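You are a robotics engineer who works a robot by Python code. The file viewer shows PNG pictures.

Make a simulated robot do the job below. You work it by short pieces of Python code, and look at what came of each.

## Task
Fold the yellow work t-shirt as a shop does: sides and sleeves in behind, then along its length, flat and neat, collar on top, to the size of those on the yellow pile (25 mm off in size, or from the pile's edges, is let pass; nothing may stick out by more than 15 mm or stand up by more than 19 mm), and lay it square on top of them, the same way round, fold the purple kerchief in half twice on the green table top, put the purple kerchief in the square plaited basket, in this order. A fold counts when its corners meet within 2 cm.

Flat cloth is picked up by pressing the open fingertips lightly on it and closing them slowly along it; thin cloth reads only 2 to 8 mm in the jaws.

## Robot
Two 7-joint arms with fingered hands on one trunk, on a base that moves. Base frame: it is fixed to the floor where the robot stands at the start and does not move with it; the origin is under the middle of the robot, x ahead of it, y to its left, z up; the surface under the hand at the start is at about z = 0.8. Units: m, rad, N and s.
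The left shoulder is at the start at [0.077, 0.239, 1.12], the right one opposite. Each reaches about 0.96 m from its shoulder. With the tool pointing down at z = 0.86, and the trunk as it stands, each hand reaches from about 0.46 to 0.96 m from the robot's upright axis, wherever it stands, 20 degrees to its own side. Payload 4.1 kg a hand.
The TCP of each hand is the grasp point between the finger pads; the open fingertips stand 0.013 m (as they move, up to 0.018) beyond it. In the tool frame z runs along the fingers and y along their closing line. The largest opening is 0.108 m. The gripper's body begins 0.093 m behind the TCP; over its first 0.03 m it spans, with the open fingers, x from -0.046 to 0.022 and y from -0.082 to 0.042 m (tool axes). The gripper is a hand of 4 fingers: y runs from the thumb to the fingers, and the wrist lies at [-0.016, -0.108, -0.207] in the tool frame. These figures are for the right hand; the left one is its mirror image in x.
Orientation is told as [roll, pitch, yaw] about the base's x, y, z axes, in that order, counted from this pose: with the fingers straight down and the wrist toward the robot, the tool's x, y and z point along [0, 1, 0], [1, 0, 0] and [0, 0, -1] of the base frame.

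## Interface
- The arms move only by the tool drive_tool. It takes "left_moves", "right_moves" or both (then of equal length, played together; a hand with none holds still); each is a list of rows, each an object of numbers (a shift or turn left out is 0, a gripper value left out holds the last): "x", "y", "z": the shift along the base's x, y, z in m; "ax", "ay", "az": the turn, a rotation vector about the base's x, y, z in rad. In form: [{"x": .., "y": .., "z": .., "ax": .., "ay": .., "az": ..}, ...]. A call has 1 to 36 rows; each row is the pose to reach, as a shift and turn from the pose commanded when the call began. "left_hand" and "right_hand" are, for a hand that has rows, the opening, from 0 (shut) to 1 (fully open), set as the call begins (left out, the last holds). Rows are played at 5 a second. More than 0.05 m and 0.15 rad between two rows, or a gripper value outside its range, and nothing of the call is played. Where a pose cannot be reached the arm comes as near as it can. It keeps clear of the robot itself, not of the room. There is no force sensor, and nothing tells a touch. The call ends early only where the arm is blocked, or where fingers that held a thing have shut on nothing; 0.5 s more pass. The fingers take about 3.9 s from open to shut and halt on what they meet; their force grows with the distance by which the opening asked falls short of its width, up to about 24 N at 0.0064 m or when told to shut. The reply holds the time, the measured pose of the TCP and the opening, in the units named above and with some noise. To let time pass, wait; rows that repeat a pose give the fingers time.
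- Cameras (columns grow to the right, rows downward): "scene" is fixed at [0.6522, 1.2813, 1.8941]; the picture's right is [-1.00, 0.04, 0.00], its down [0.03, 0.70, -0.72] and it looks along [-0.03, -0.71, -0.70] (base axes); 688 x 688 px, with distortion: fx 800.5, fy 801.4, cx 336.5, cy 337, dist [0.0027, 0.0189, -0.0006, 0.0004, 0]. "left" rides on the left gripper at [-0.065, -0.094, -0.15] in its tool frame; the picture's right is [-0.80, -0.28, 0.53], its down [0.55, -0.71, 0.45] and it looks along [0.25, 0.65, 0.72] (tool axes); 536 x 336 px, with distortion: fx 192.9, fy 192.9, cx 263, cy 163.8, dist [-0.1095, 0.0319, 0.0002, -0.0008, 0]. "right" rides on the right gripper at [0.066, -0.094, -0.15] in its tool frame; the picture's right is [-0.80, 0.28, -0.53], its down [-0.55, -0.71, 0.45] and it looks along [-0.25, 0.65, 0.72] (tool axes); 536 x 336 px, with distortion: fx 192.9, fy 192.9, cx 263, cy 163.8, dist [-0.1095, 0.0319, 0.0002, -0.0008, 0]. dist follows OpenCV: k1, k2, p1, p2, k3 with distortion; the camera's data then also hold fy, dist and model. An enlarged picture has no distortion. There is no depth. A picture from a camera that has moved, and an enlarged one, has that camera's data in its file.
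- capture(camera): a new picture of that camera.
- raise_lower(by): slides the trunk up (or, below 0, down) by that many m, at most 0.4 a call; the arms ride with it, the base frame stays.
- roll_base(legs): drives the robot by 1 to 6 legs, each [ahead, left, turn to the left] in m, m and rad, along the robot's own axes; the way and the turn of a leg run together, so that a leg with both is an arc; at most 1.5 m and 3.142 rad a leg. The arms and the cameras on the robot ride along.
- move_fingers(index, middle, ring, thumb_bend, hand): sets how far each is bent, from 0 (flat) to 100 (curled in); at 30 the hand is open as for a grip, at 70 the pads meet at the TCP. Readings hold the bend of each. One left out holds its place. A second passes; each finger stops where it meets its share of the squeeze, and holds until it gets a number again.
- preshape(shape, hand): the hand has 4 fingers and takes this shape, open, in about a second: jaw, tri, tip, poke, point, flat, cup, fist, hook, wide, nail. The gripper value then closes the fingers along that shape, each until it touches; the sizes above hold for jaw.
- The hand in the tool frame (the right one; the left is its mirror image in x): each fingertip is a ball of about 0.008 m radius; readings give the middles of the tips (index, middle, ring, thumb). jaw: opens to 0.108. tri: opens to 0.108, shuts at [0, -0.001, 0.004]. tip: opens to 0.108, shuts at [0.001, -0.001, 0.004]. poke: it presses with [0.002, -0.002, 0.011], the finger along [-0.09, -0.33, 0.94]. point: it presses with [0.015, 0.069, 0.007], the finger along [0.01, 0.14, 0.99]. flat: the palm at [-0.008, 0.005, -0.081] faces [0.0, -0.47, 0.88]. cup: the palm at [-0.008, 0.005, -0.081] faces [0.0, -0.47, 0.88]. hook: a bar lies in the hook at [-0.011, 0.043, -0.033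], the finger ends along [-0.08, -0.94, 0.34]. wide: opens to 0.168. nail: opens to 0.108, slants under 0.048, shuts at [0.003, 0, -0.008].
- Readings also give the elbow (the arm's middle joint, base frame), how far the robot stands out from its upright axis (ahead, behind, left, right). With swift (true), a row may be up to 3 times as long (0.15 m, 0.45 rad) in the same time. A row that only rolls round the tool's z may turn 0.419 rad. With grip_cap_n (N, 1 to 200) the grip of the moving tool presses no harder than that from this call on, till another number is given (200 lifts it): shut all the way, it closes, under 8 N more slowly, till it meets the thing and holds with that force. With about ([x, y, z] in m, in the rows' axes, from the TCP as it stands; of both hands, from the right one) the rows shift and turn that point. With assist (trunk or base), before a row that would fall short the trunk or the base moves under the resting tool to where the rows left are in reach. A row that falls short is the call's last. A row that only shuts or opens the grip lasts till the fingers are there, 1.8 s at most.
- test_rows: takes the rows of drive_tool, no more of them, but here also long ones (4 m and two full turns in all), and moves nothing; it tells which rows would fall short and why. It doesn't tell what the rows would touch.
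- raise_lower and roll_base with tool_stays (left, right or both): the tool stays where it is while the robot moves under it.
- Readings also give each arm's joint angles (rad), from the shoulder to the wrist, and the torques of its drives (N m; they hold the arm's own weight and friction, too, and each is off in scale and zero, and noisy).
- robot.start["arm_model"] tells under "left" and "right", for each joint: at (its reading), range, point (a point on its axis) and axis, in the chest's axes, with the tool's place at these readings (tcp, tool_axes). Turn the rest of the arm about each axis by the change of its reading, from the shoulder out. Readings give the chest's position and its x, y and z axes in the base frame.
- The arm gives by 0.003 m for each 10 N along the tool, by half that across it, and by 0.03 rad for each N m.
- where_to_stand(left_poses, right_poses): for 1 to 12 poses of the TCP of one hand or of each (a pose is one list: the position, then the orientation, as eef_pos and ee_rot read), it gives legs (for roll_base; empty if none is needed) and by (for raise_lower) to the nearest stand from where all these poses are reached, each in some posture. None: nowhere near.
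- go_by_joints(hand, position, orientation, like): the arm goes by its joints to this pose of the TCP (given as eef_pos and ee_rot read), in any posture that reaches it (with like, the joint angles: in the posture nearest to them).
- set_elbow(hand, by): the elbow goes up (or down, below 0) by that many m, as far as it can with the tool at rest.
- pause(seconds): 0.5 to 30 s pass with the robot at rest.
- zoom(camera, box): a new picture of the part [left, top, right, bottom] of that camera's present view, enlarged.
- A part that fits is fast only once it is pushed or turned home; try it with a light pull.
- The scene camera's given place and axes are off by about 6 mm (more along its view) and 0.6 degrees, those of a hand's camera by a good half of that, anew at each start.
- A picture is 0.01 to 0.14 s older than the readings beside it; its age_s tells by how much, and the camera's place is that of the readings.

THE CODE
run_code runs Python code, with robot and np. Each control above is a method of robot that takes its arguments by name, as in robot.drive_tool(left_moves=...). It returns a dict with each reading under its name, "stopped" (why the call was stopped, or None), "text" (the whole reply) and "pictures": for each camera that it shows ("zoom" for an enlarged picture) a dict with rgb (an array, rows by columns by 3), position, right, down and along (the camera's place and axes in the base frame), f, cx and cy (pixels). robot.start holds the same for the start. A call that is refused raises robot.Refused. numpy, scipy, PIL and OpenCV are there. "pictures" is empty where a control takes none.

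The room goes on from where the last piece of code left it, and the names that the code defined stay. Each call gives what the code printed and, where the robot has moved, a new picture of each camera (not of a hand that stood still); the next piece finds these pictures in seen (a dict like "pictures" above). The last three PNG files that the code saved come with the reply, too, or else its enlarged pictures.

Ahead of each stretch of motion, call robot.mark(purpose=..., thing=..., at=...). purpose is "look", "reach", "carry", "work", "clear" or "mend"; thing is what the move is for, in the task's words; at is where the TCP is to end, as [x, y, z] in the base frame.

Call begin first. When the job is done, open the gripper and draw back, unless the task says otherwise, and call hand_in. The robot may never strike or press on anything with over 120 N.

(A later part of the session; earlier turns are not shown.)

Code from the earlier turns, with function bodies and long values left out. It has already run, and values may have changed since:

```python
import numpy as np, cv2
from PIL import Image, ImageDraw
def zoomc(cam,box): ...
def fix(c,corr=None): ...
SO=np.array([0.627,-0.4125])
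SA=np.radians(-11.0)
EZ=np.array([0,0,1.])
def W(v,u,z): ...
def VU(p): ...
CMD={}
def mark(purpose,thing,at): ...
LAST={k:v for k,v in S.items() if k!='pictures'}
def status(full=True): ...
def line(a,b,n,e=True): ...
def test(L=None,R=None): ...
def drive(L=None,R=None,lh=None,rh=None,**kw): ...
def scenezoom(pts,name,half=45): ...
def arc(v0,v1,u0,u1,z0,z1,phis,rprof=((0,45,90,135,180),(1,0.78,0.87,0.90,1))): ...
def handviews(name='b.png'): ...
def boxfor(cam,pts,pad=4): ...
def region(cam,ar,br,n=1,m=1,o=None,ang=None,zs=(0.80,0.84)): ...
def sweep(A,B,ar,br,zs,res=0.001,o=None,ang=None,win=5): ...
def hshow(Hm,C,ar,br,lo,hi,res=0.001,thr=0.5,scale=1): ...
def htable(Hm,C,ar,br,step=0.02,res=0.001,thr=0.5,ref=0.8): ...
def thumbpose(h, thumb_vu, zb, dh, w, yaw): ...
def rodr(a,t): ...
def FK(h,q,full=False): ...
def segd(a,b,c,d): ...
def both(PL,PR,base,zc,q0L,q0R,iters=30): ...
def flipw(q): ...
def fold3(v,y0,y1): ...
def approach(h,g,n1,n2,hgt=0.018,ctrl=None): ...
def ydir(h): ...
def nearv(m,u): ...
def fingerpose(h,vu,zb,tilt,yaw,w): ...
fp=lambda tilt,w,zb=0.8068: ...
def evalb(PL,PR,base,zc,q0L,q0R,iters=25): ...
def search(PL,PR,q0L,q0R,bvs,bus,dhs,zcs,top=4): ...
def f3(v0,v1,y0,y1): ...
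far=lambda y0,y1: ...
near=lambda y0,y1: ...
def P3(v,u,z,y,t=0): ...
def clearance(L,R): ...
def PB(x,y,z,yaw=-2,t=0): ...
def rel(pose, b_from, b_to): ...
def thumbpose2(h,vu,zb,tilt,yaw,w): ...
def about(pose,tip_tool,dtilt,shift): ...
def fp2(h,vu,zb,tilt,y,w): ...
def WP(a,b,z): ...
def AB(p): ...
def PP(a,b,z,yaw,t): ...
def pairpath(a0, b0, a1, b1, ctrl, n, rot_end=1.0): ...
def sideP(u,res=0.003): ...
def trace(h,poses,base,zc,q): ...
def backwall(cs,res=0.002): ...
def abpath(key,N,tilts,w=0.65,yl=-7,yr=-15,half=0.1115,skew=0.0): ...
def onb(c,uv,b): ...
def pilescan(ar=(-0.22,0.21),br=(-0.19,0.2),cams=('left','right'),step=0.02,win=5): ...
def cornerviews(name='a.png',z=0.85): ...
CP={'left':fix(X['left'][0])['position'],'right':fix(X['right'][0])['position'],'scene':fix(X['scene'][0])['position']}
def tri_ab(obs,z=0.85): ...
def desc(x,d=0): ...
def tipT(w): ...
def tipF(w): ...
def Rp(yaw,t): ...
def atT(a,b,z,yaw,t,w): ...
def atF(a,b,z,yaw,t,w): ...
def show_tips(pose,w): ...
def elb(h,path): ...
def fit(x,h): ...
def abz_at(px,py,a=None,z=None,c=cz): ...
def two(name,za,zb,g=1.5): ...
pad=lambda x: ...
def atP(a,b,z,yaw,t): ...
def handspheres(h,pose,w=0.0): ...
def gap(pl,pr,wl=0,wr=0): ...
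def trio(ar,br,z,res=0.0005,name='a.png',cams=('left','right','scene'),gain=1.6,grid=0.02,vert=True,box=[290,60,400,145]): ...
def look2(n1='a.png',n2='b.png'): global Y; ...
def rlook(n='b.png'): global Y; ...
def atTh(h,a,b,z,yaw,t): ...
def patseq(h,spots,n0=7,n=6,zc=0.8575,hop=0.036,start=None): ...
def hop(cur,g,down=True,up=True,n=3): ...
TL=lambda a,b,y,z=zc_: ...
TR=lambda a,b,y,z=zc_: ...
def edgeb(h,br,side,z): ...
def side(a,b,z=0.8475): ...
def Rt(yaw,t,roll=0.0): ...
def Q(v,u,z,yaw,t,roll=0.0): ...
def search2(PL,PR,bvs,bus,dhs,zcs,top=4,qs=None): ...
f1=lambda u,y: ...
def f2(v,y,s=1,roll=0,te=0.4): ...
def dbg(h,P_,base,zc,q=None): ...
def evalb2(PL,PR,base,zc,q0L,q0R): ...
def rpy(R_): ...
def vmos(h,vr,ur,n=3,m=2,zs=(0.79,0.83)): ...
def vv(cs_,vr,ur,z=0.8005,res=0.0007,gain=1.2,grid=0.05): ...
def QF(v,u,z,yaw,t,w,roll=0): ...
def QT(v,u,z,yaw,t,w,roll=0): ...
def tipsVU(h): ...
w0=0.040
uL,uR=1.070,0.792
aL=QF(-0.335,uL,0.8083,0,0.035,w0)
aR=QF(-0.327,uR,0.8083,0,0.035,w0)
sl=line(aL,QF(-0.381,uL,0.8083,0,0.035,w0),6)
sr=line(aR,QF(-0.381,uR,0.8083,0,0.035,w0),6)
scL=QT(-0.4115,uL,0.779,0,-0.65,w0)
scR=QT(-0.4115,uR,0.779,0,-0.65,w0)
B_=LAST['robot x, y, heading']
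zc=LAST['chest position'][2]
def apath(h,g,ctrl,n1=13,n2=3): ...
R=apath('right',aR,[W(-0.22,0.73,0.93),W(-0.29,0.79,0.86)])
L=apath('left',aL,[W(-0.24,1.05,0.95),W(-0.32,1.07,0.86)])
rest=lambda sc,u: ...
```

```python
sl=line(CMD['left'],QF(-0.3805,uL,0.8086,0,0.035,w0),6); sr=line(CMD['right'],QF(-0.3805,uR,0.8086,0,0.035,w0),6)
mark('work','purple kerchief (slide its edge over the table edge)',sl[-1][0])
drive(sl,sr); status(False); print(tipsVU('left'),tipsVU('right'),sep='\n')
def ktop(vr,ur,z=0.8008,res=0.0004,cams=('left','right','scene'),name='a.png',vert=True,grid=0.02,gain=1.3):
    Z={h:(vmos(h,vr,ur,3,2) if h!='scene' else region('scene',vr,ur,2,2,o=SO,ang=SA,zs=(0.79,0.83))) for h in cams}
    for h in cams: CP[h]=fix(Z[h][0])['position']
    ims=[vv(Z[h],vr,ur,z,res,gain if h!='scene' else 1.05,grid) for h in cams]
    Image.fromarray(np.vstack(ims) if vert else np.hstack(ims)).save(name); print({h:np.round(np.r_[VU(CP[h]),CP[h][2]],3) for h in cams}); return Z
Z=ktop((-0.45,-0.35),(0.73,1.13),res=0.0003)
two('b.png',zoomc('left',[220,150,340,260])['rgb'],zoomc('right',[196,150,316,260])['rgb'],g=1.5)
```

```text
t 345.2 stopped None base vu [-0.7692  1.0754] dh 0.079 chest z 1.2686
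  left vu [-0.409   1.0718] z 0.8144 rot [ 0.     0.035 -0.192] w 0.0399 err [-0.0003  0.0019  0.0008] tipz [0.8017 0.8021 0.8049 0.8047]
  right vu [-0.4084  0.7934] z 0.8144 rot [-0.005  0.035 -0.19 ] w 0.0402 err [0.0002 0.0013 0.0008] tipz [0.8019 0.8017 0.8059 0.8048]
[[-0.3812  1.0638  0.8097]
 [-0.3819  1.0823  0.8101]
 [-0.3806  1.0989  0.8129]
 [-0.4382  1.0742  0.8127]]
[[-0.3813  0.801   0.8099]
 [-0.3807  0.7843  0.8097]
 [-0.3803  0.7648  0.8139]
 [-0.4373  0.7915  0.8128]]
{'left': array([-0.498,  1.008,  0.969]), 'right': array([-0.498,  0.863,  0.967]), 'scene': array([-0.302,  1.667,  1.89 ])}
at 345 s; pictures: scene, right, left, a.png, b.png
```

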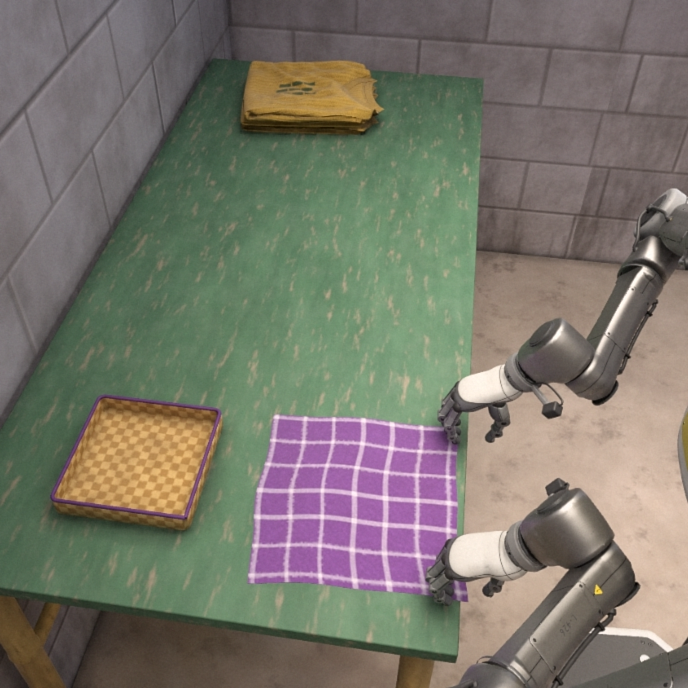

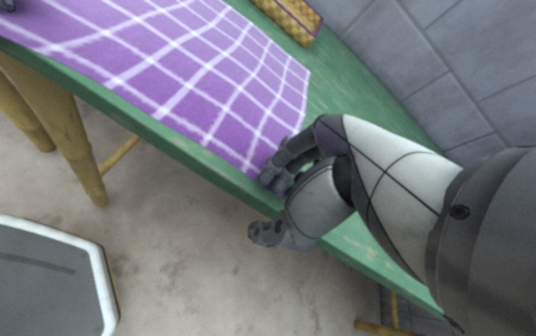

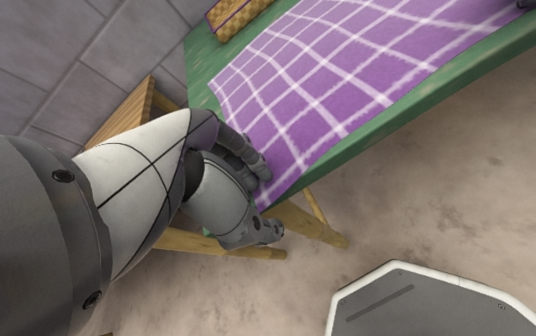

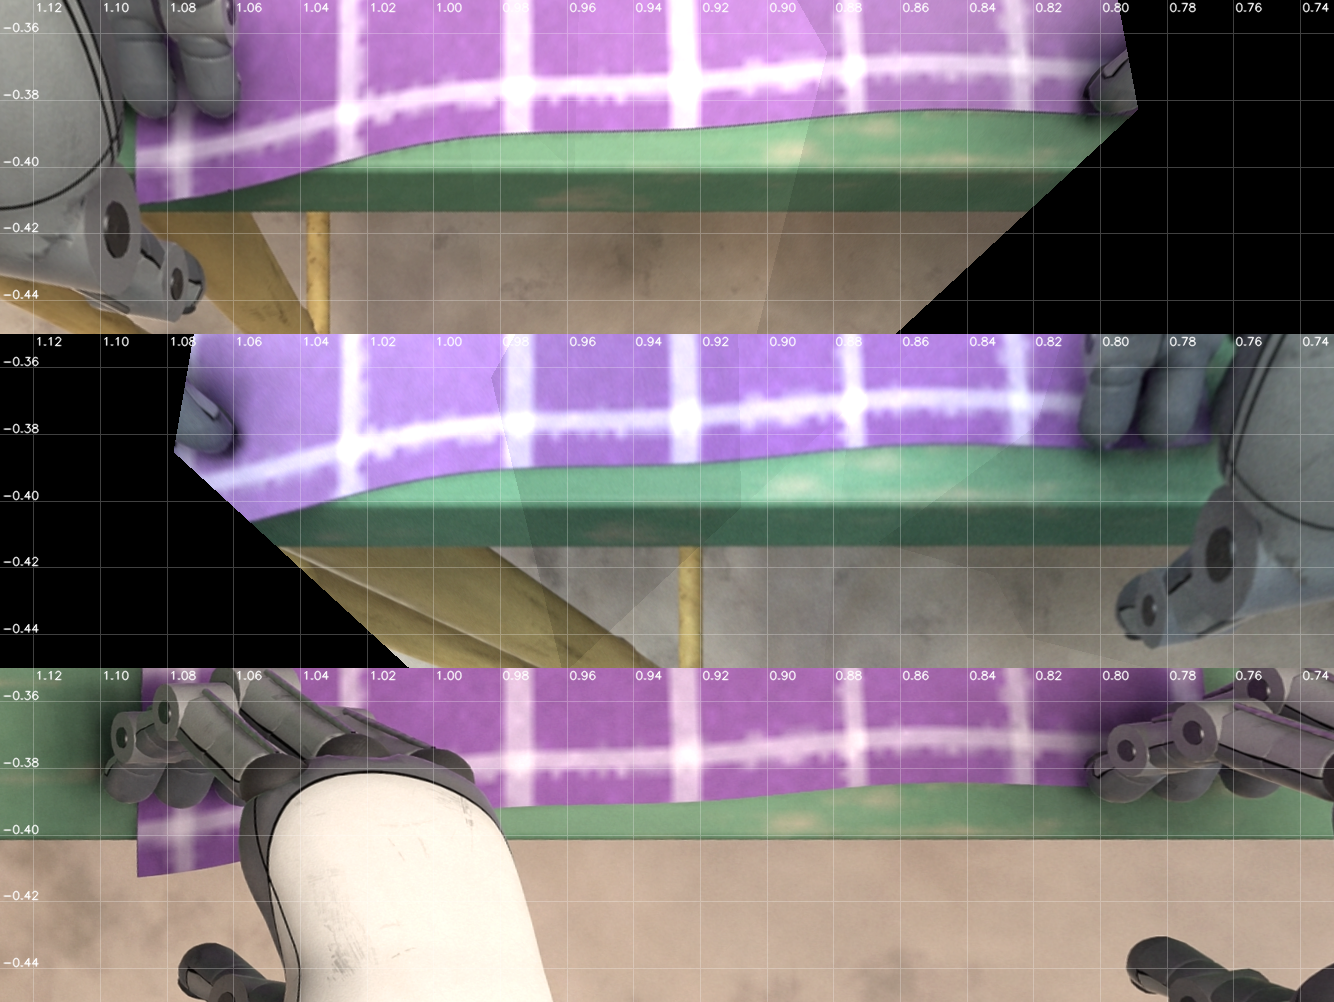

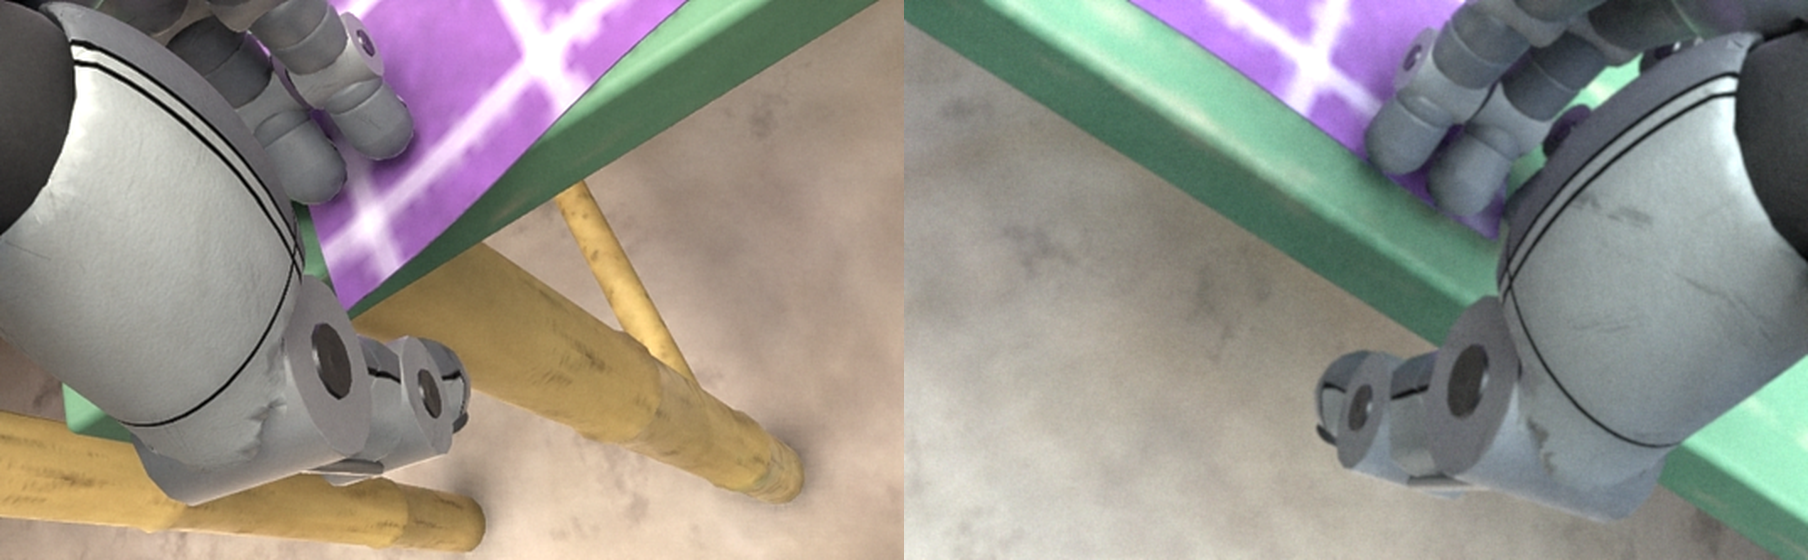

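```python
w1=0.050; t1=-0.28
uLc,uRc=uL+0.0,uR+0.0
r0=(CMD['right'][0]+0.005*EZ,CMD['right'][1]); l0=(CMD['left'][0]+0.004*EZ,CMD['left'][1])
drive([l0],[r0])
r1=QF(-0.354,uRc,0.8135,0,t1,w1); r2=QF(-0.354,uRc,0.8085,0,t1,w1); l1=QF(-0.380,uLc,0.8135,0,t1,w1); l2=QF(-0.380,uLc,0.8085,0,t1,w1)
R=line(r0,r1,4)+line(r1,r2,2,False); L=line(l0,l1,4)+line(l1,l2,2,False)
if test(L,R):
    drive(L,R,lh=w1/0.108,rh=w1/0.108); status(False); print(tipsVU('left'),tipsVU('right'),sep='\n')
    drive(line(l2,QF(-0.387,uLc,0.8085,0,t1,w1),5),line(r2,QF(-0.387,uRc,0.8085,0,t1,w1),5)); status(False)
    Z=ktop((-0.45,-0.35),(0.73,1.13),res=0.0003)
    two('b.png',zoomc('left',[220,150,340,260])['rgb'],zoomc('right',[196,150,316,260])['rgb'],g=1.5)
```

```text
L steps [0.003 0.094]
R steps [0.007 0.094]
every row is in reach
t 347.5 stopped None base vu [-0.7692  1.0754] dh 0.079 chest z 1.2689
  left vu [-0.4136  1.0725] z 0.8040 rot [-0.005 -0.281 -0.192] w 0.0495 err [-0.0003  0.0026  0.0008] tipz [0.8013 0.801  0.8048 0.7845]
  right vu [-0.3877  0.7938] z 0.8043 rot [ 0.002 -0.276 -0.19 ] w 0.0486 err [-0.0005  0.0019  0.0011] tipz [0.8013 0.8009 0.8055 0.7847]
[[-0.3822  1.0636  0.8093]
 [-0.3801  1.082   0.809 ]
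 [-0.3814  1.0993  0.8128]
 [-0.444   1.0751  0.7925]]
[[-0.3559  0.8019  0.8093]
 [-0.3551  0.7847  0.8089]
 [-0.3563  0.7663  0.8135]
 [-0.4189  0.7909  0.7927]]
t 349.0 stopped None base vu [-0.7692  1.0754] dh 0.079 chest z 1.269
  left vu [-0.4205  1.072 ] z 0.8038 rot [-0.005 -0.279 -0.192] w 0.0498 err [-0.0003  0.0021  0.0006] tipz [0.801  0.8008 0.8046 0.7844]
  right vu [-0.4202  0.7932] z 0.8043 rot [ 0.002 -0.276 -0.192] w 0.0504 err [-0.0001  0.0012  0.0011] tipz [0.8013 0.8015 0.8055 0.7847]
{'left': array([-0.553,  1.009,  0.923]), 'right': array([-0.553,  0.862,  0.923]), 'scene': array([-0.302,  1.667,  1.89 ])}
at 349 s; pictures: scene, right, left, a.png, b.png
```

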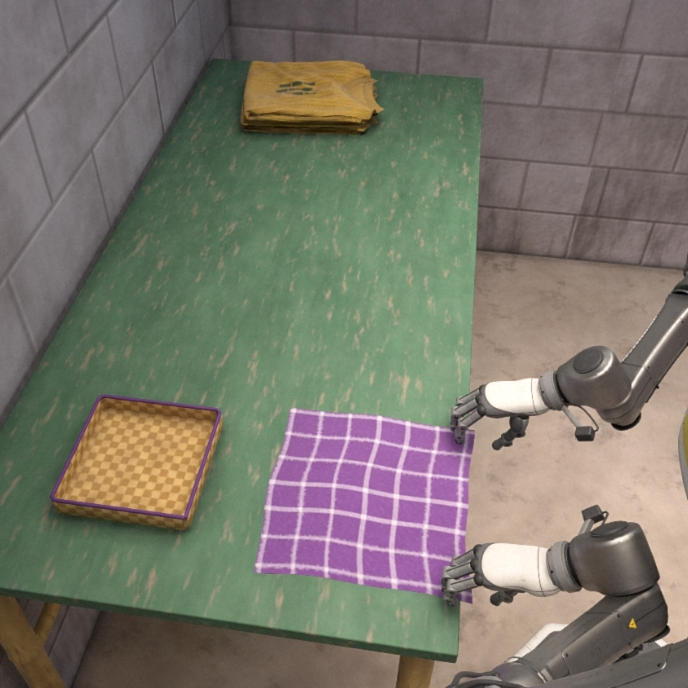

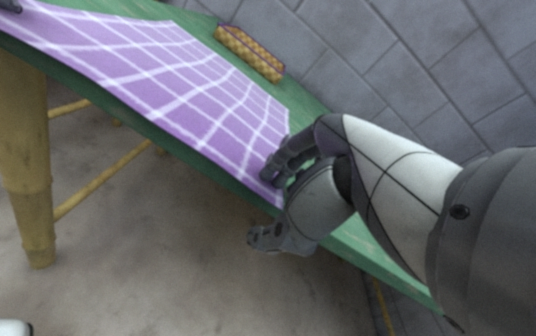

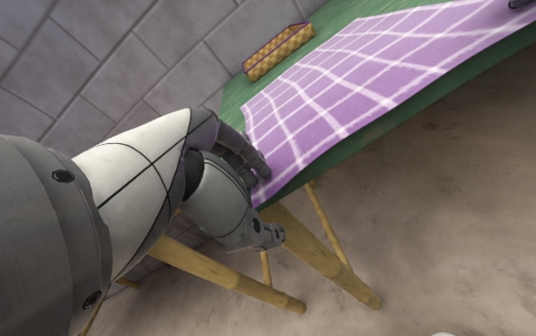

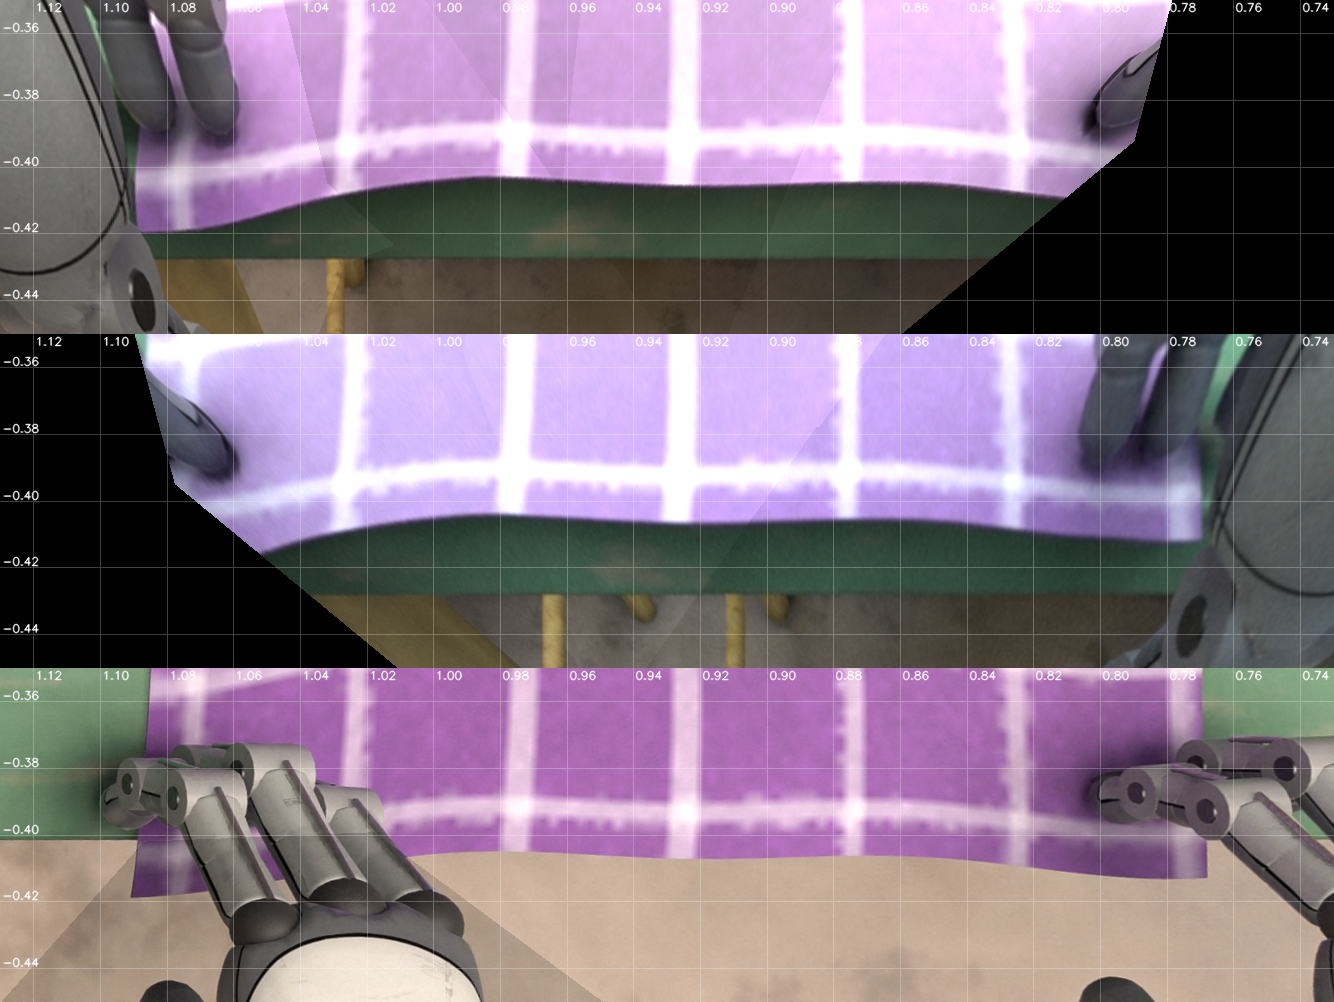

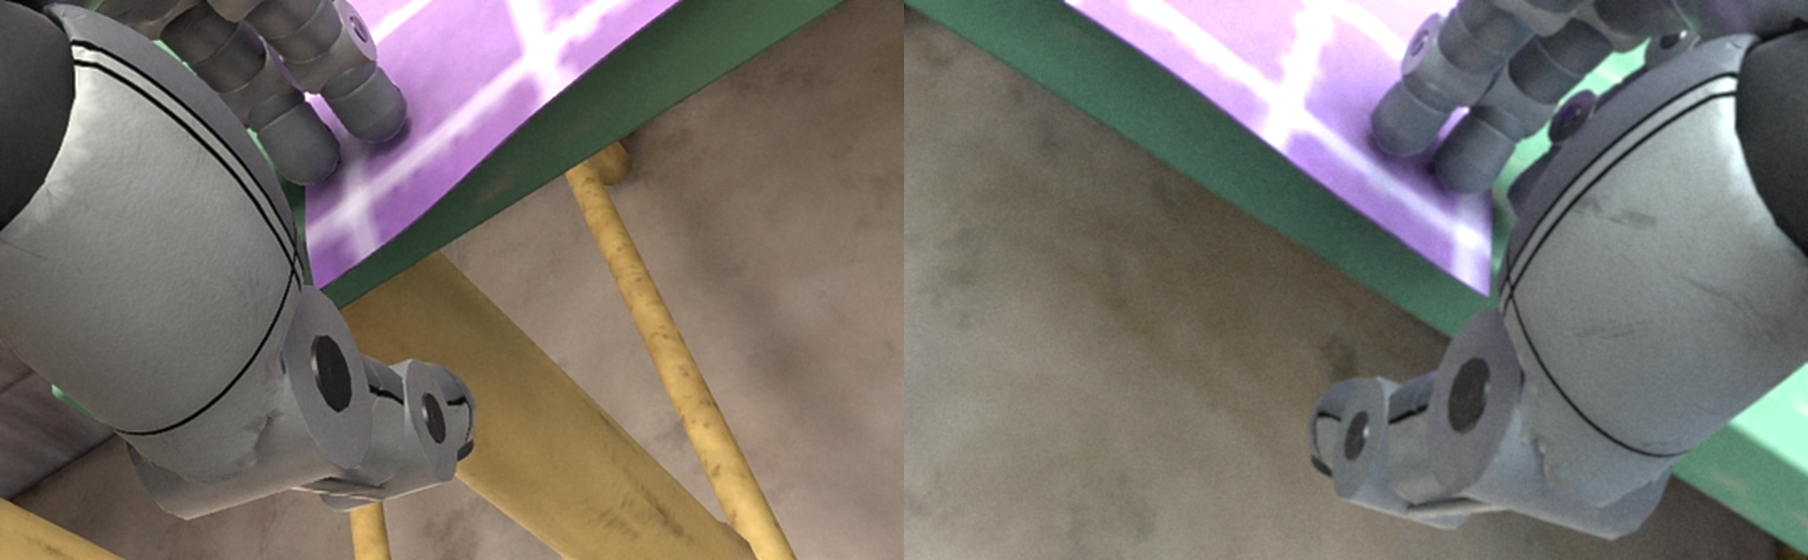

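```python
status(True)
print(tipsVU('left'), tipsVU('right'))
```

```text
t 349.0 stopped None base vu [-0.7692  1.0754] dh 0.079 chest z 1.269
  left vu [-0.4205  1.072 ] z 0.8038 rot [-0.005 -0.279 -0.192] w 0.0498 err [-0.0003  0.0021  0.0006] tipz [0.801  0.8008 0.8046 0.7844]
     q [0.944, 0.251, -2.157, 2.147, -0.134, -1.991, 2.293] elbow [0.4939, 1.005, 1.038] tq [11.78, 0.3, 4.44, 5.13, -1.29, -0.4, 0.09]
  right vu [-0.4202  0.7932] z 0.8043 rot [ 0.002 -0.276 -0.192] w 0.0504 err [-0.0001  0.0012  0.0011] tipz [0.8013 0.8015 0.8055 0.7847]
     q [-0.51, 0.955, -0.733, 2.276, -0.744, -0.894, 1.494] elbow [-0.054, 0.269, 1.061] tq [-1.68, 7.08, 3.65, 6.83, -1.09, -0.12, -0.35]
[[-0.389   1.063   0.809 ]
 [-0.3869  1.0814  0.8088]
 [-0.3882  1.0988  0.8126]
 [-0.4509  1.0746  0.7924]] [[-0.3883  0.8012  0.8093]
 [-0.3875  0.7833  0.8095]
 [-0.3888  0.7656  0.8135]
 [-0.4514  0.7903  0.7927]]
at 349 s; pictures: none, as the robot has not moved
```

```python
Z=ktop((-0.46,-0.05),(0.70,1.18),res=0.0008,vert=False)
c=robot.capture(camera='scene'); Image.fromarray(c['pictures']['scene']['rgb']).save('b.png')
l=robot.capture(camera='left')['pictures']['left']['rgb']; r_=robot.capture(camera='right')['pictures']['right']['rgb']
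two('c.png',l,r_,1.3)
```

```text
{'left': array([-0.553,  1.009,  0.923]), 'right': array([-0.553,  0.862,  0.923]), 'scene': array([-0.302,  1.667,  1.89 ])}
at 349 s; pictures: a.png, b.png, c.png
```

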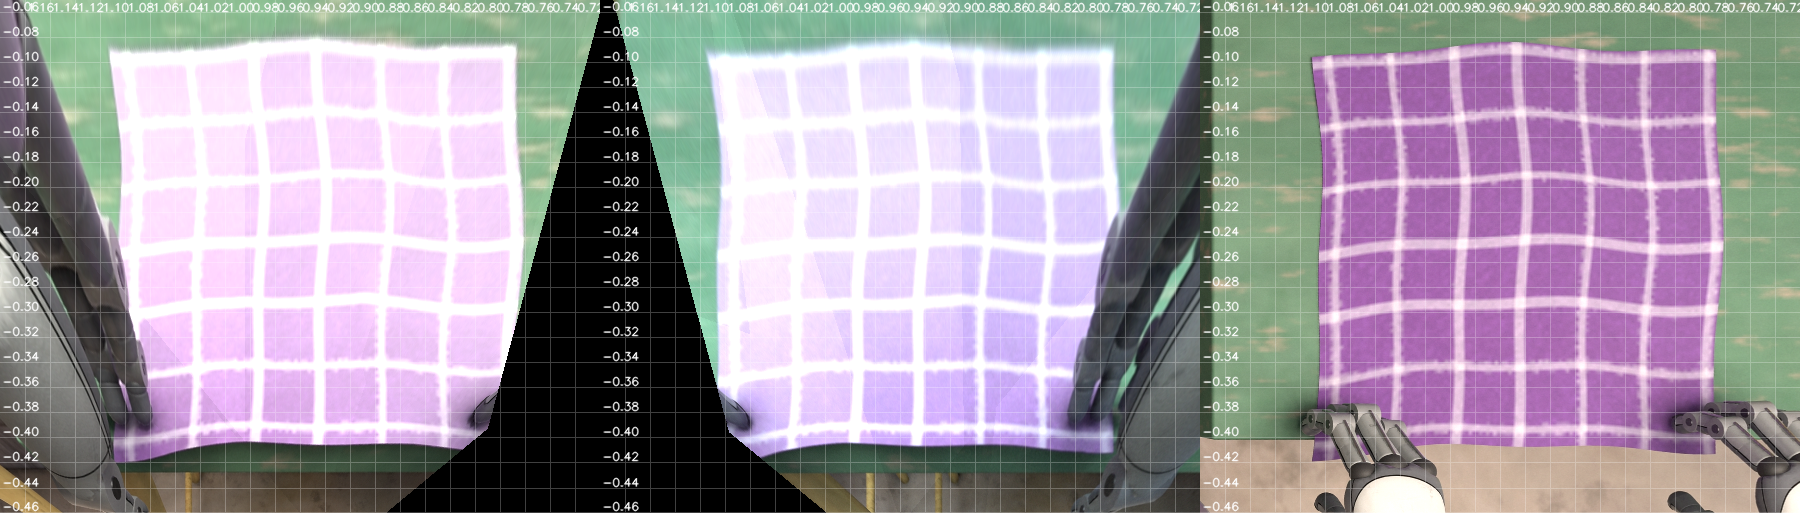

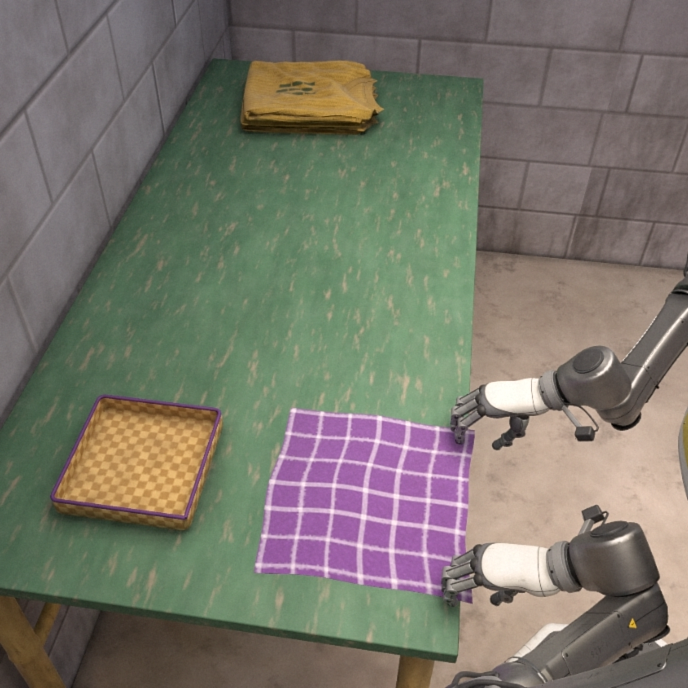

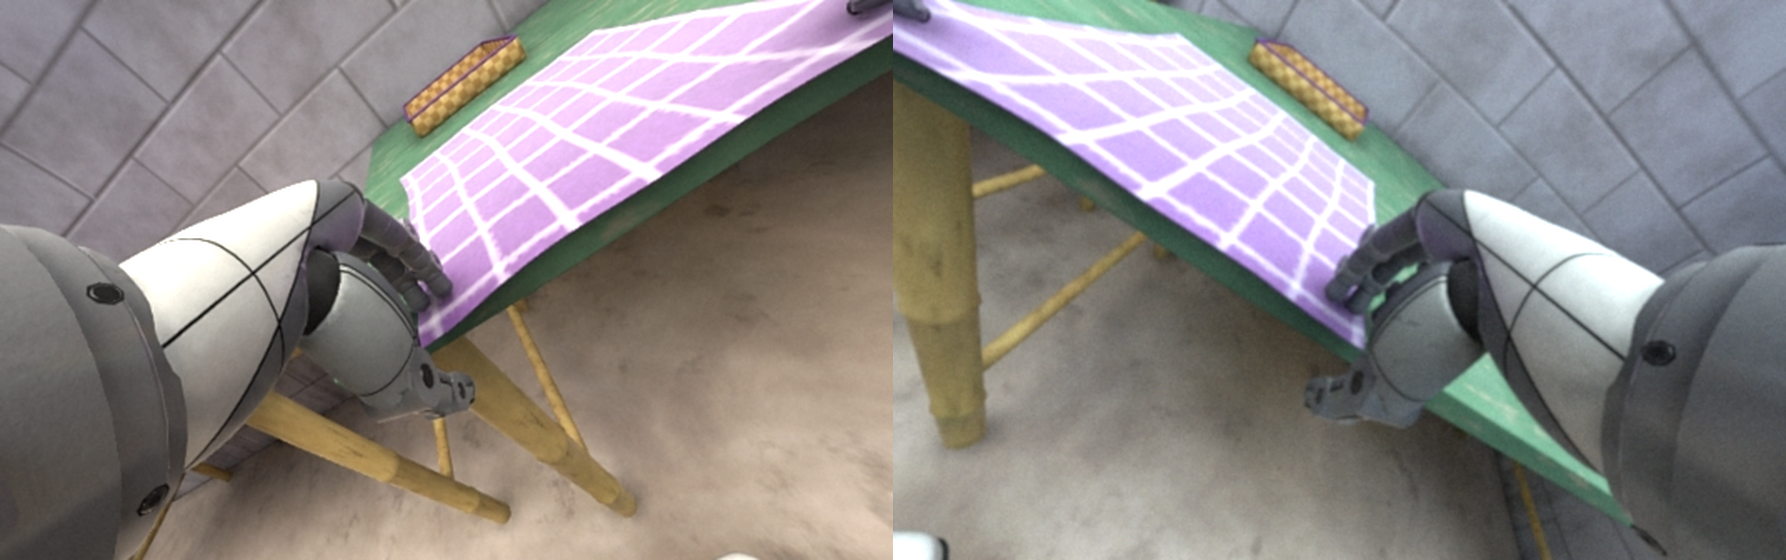

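```python
uL,uR=1.070,0.792
def scpath(u,v1):
    w=0.040
    P=[QF(v1,u,0.8085,0,-0.28,w)]*3
    ks=[(v1,0.8115,-0.30),(v1+0.000,0.8135,-0.40),(v1+0.004,0.8135,-0.52),(v1+0.012,0.8135,-0.62)]
    P+=[QF(v,u,z,0,t,w) for v,z,t in ks]
    g=QT(-0.4115,u,0.779,0,-0.65,w)
    P+=line(P[-1],g,2)
    return P
L=scpath(uL,-0.390); R=scpath(uR,-0.394)
for p in L:
    t=p[0]+p[1]@tipT(0.04); f=p[0]+p[1]@tipF(0.04)
    print(np.round(np.r_[VU(t),t[2]],4),np.round(np.r_[VU(f),f[2]],4))
print(test(L,R))
```

```text
[-0.4441  1.07    0.794 ] [-0.39    1.07    0.8085]
[-0.4441  1.07    0.794 ] [-0.39    1.07    0.8085]
[-0.4441  1.07    0.794 ] [-0.39    1.07    0.8085]
[-0.4438  1.07    0.7959] [-0.39    1.07    0.8115]
[-0.442   1.07    0.7926] [-0.39    1.07    0.8135]
[-0.4351  1.07    0.7865] [-0.386   1.07    0.8135]
[-0.4242  1.07    0.7818] [-0.378   1.07    0.8135]
[-0.4178  1.07    0.7804] [-0.3722  1.07    0.8128]
[-0.4115  1.07    0.779 ] [-0.3663  1.07    0.8121]
L steps [0.01 0.12]
R steps [0.01 0.12]
every row is in reach
True
at 349 s; pictures: scene
```

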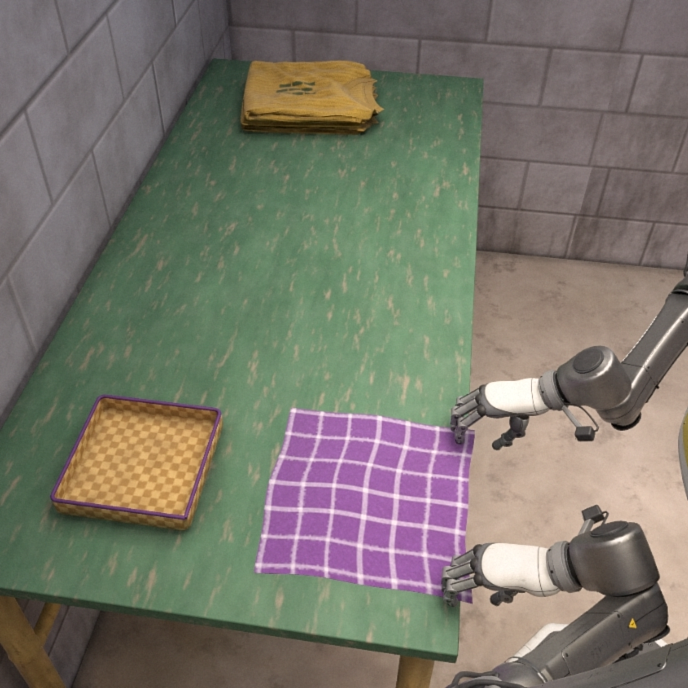

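```python
mark('reach','purple kerchief, near corners',L[-1][0])
r=drive(L,R,0.040/0.108,0.040/0.108)
status(False); print(tipsVU('left'), tipsVU('right'))
Z=ktop((-0.46,-0.33),(0.72,1.14),res=0.0004,vert=True)
zl=zoomc('left',[200,130,360,280]); zr=zoomc('right',[176,130,336,280]); two('c.png',zl['rgb'],zr['rgb'],1.3)
```

```text
t 351.3 stopped None base vu [-0.7692  1.0754] dh 0.079 chest z 1.2694
  left vu [-0.3922  1.072 ] z 0.7988 rot [-0.005 -0.649 -0.187] w 0.0399 err [-0.0008  0.0021  0.0005] tipz [0.8035 0.8048 0.808  0.771 ]
  right vu [-0.3912  0.7932] z 0.7987 rot [ 0.002 -0.649 -0.195] w 0.0381 err [0.     0.0012 0.0004] tipz [0.803  0.8037 0.8072 0.7711]
[[-0.3684  1.0638  0.8115]
 [-0.3676  1.0821  0.8128]
 [-0.3697  1.0988  0.816 ]
 [-0.4129  1.073   0.779 ]] [[-0.3667  0.8016  0.811 ]
 [-0.3659  0.7833  0.8117]
 [-0.369   0.7653  0.8152]
 [-0.4111  0.791   0.7791]]
{'left': array([-0.559,  1.008,  0.863]), 'right': array([-0.558,  0.863,  0.861]), 'scene': array([-0.302,  1.667,  1.89 ])}
at 351 s; pictures: scene, right, left, a.png, c.png
```

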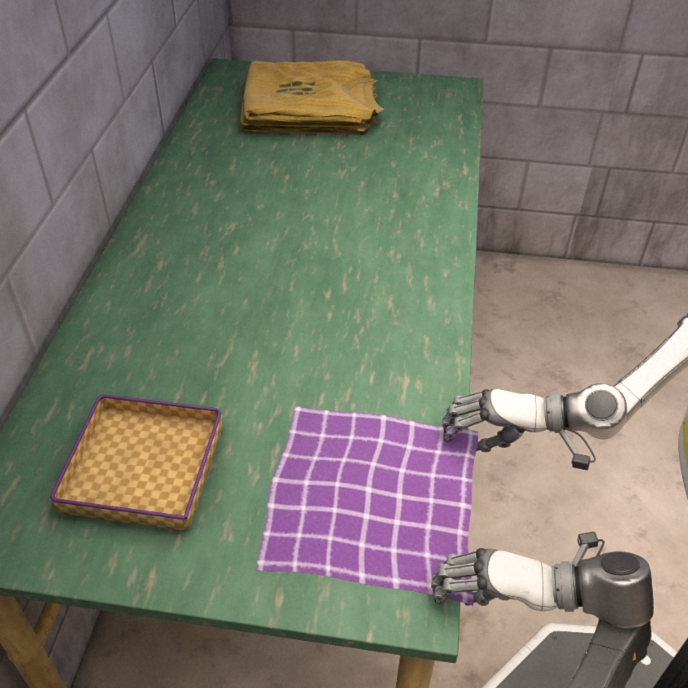

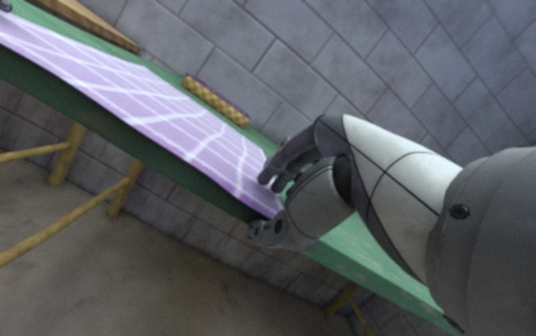

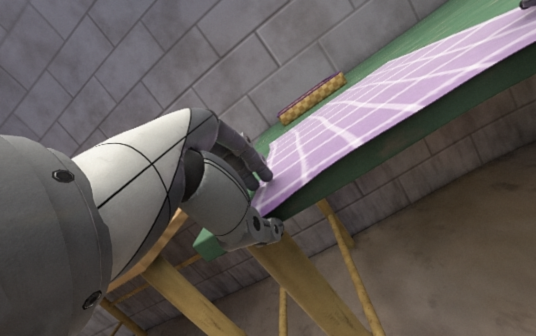

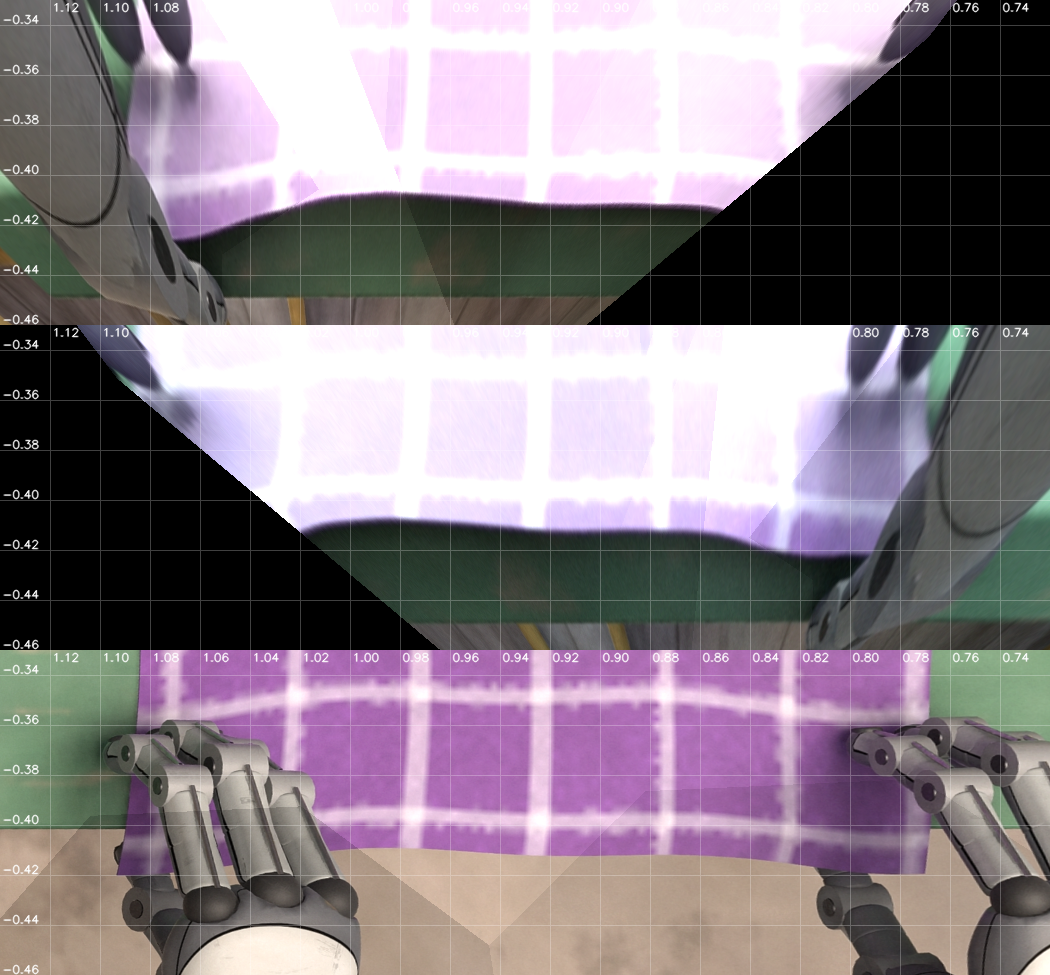

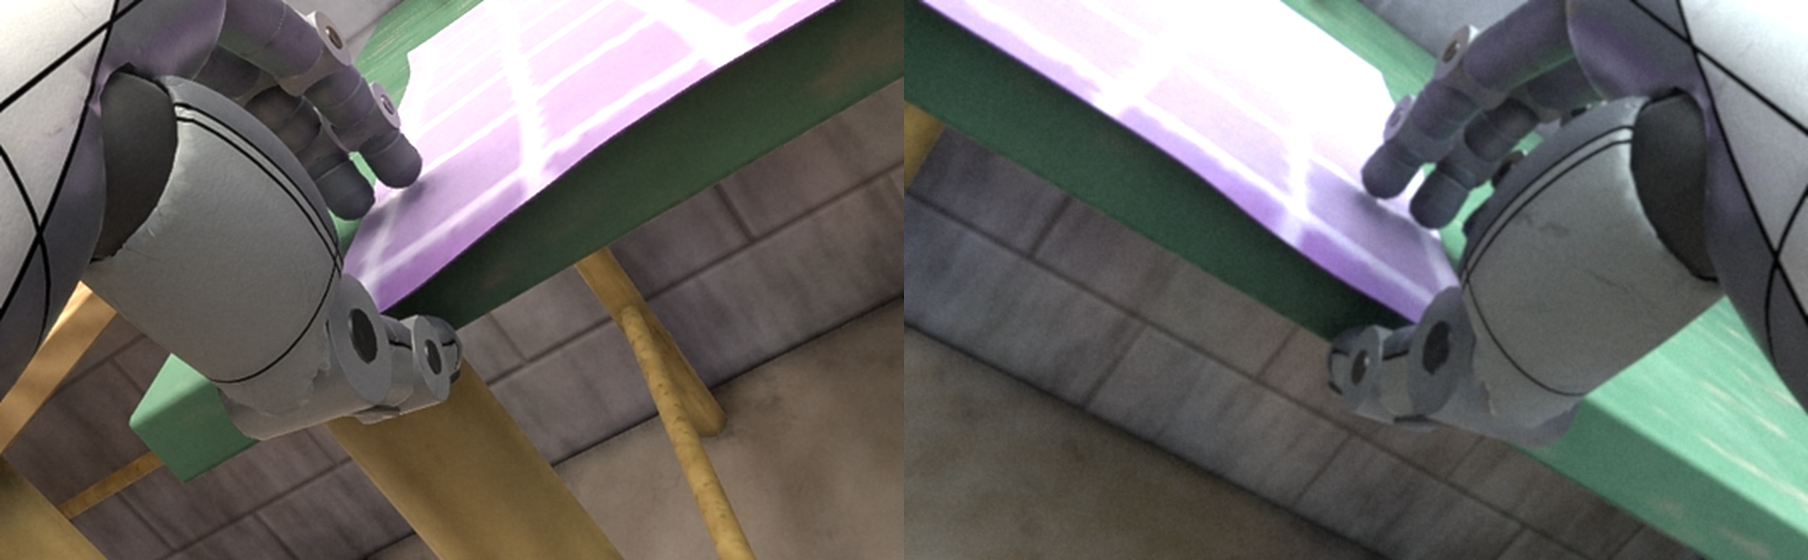

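```python
w=0.040
L=line(CMD['left'],QT(-0.4110,uL,0.8025,0,-0.65,w),3); R=line(CMD['right'],QT(-0.4118,uR,0.8025,0,-0.65,w),3)
mark('reach','purple kerchief, near corners',L[-1][0])
r=drive(L,R)
status(False); print(tipsVU('left'), tipsVU('right'))
zl=zoomc('left',[200,130,360,280]); zr=zoomc('right',[176,130,336,280]); two('c.png',zl['rgb'],zr['rgb'],1.2)
Z=ktop((-0.46,-0.33),(0.72,1.14),res=0.0004,vert=True,cams=('scene',))
```

```text
t 352.2 stopped None base vu [-0.7692  1.0754] dh 0.079 chest z 1.2689
  left vu [-0.3913  1.0722] z 0.8228 rot [-0.005 -0.647 -0.187] w 0.0399 err [-0.0003  0.0023  0.001 ] tipz [0.8275 0.8287 0.832  0.795 ]
  right vu [-0.3917  0.7931] z 0.8226 rot [ 0.002 -0.648 -0.195] w 0.0381 err [-0.0002  0.0012  0.0008] tipz [0.8269 0.8276 0.8311 0.7951]
[[-0.3674  1.0641  0.8355]
 [-0.3667  1.0823  0.8367]
 [-0.3687  1.0991  0.84  ]
 [-0.412   1.0733  0.803 ]] [[-0.3672  0.8015  0.8349]
 [-0.3663  0.7832  0.8356]
 [-0.3694  0.7652  0.8391]
 [-0.4116  0.7909  0.8031]]
{'scene': array([-0.302,  1.667,  1.89 ])}
at 352 s; pictures: scene, right, left, c.png, a.png
```

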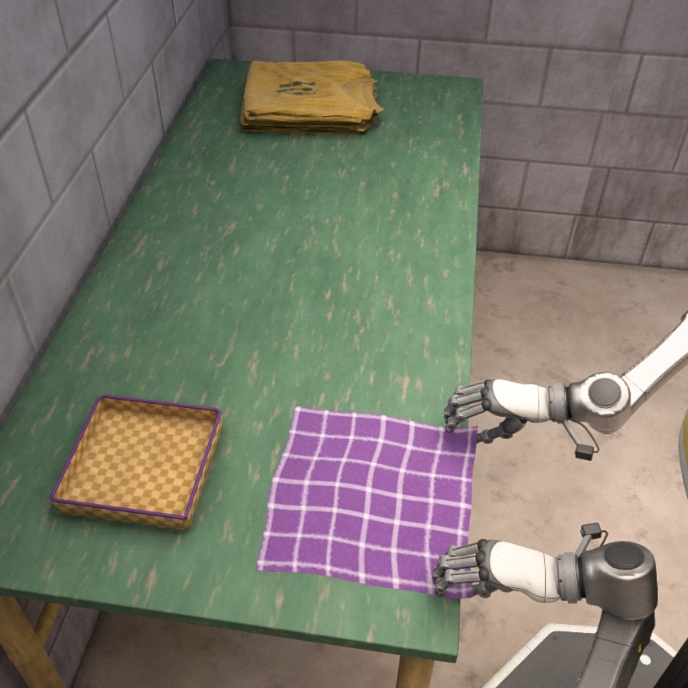

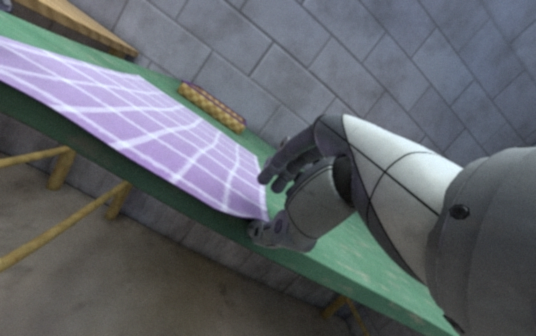

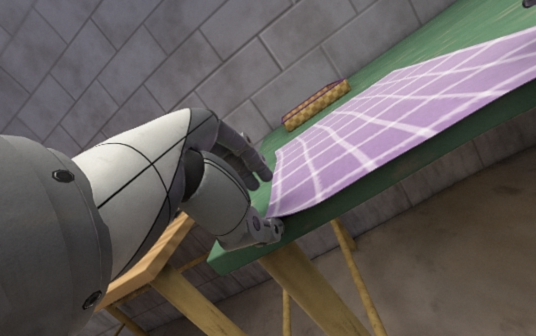

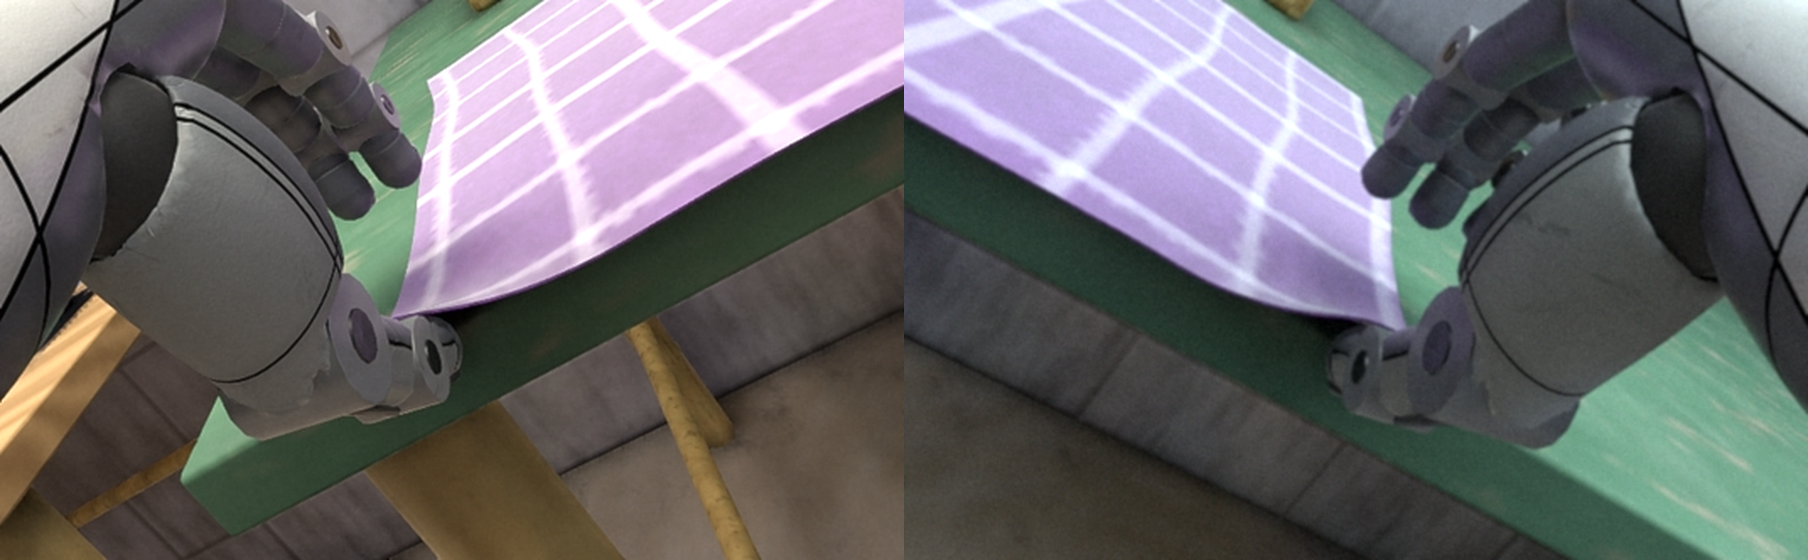

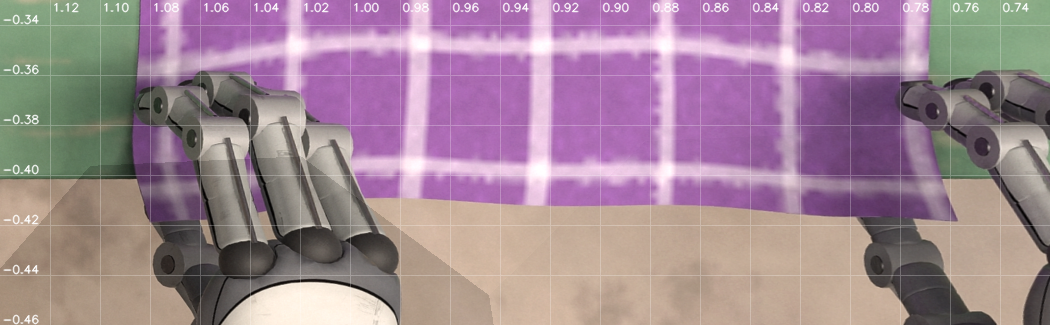

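```python
def closepath(v0,z0,v1,z1,u,yaw,t,w0,n=8):
    P=[]
    for i in range(1,n+1):
        w=max(0,w0-0.0056*i); k=1-w/w0
        P.append(QT(v0+(v1-v0)*k,u,z0+(z1-z0)*k,yaw,t,w))
    return P
L=closepath(-0.4110,0.8025,-0.4095,0.8040,uL,0,-0.65,0.040,9); R=closepath(-0.4118,0.8025,-0.4100,0.8040,uR,0,-0.65,0.039,9)
mark('reach','purple kerchief, near corners',L[-1][0])
r=drive(L,R,0,0)
status(False); print(tipsVU('left'), tipsVU('right'))
zl=zoomc('left',[220,150,340,260]); zr=zoomc('right',[196,150,316,260]); two('c.png',zl['rgb'],zr['rgb'],1.3)
Z=ktop((-0.46,-0.05),(0.70,1.18),res=0.0008,vert=False,gain=1.0)
```

```text
t 354.5 stopped None base vu [-0.7692  1.0754] dh 0.079 chest z 1.2692
  left vu [-0.4058  1.0717] z 0.8118 rot [-0.007 -0.649 -0.187] w 0.0 err [-0.0006  0.0018  0.0006] tipz [0.8007 0.8014 0.8025 0.7927]
  right vu [-0.4062  0.7933] z 0.8124 rot [ 0.002 -0.649 -0.196] w 0.0 err [-0.0005  0.0014  0.0012] tipz [0.8014 0.802  0.804  0.7958]
[[-0.4023  1.0626  0.8087]
 [-0.4012  1.0816  0.8094]
 [-0.4057  1.0991  0.8105]
 [-0.4112  1.0714  0.8007]] [[-0.4032  0.8025  0.8094]
 [-0.401   0.7832  0.81  ]
 [-0.4066  0.7662  0.812 ]
 [-0.4105  0.7944  0.8038]]
{'left': array([-0.573,  1.008,  0.876]), 'right': array([-0.573,  0.863,  0.875]), 'scene': array([-0.302,  1.667,  1.89 ])}
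at 355 s; pictures: scene, right, left, c.png, a.png
```

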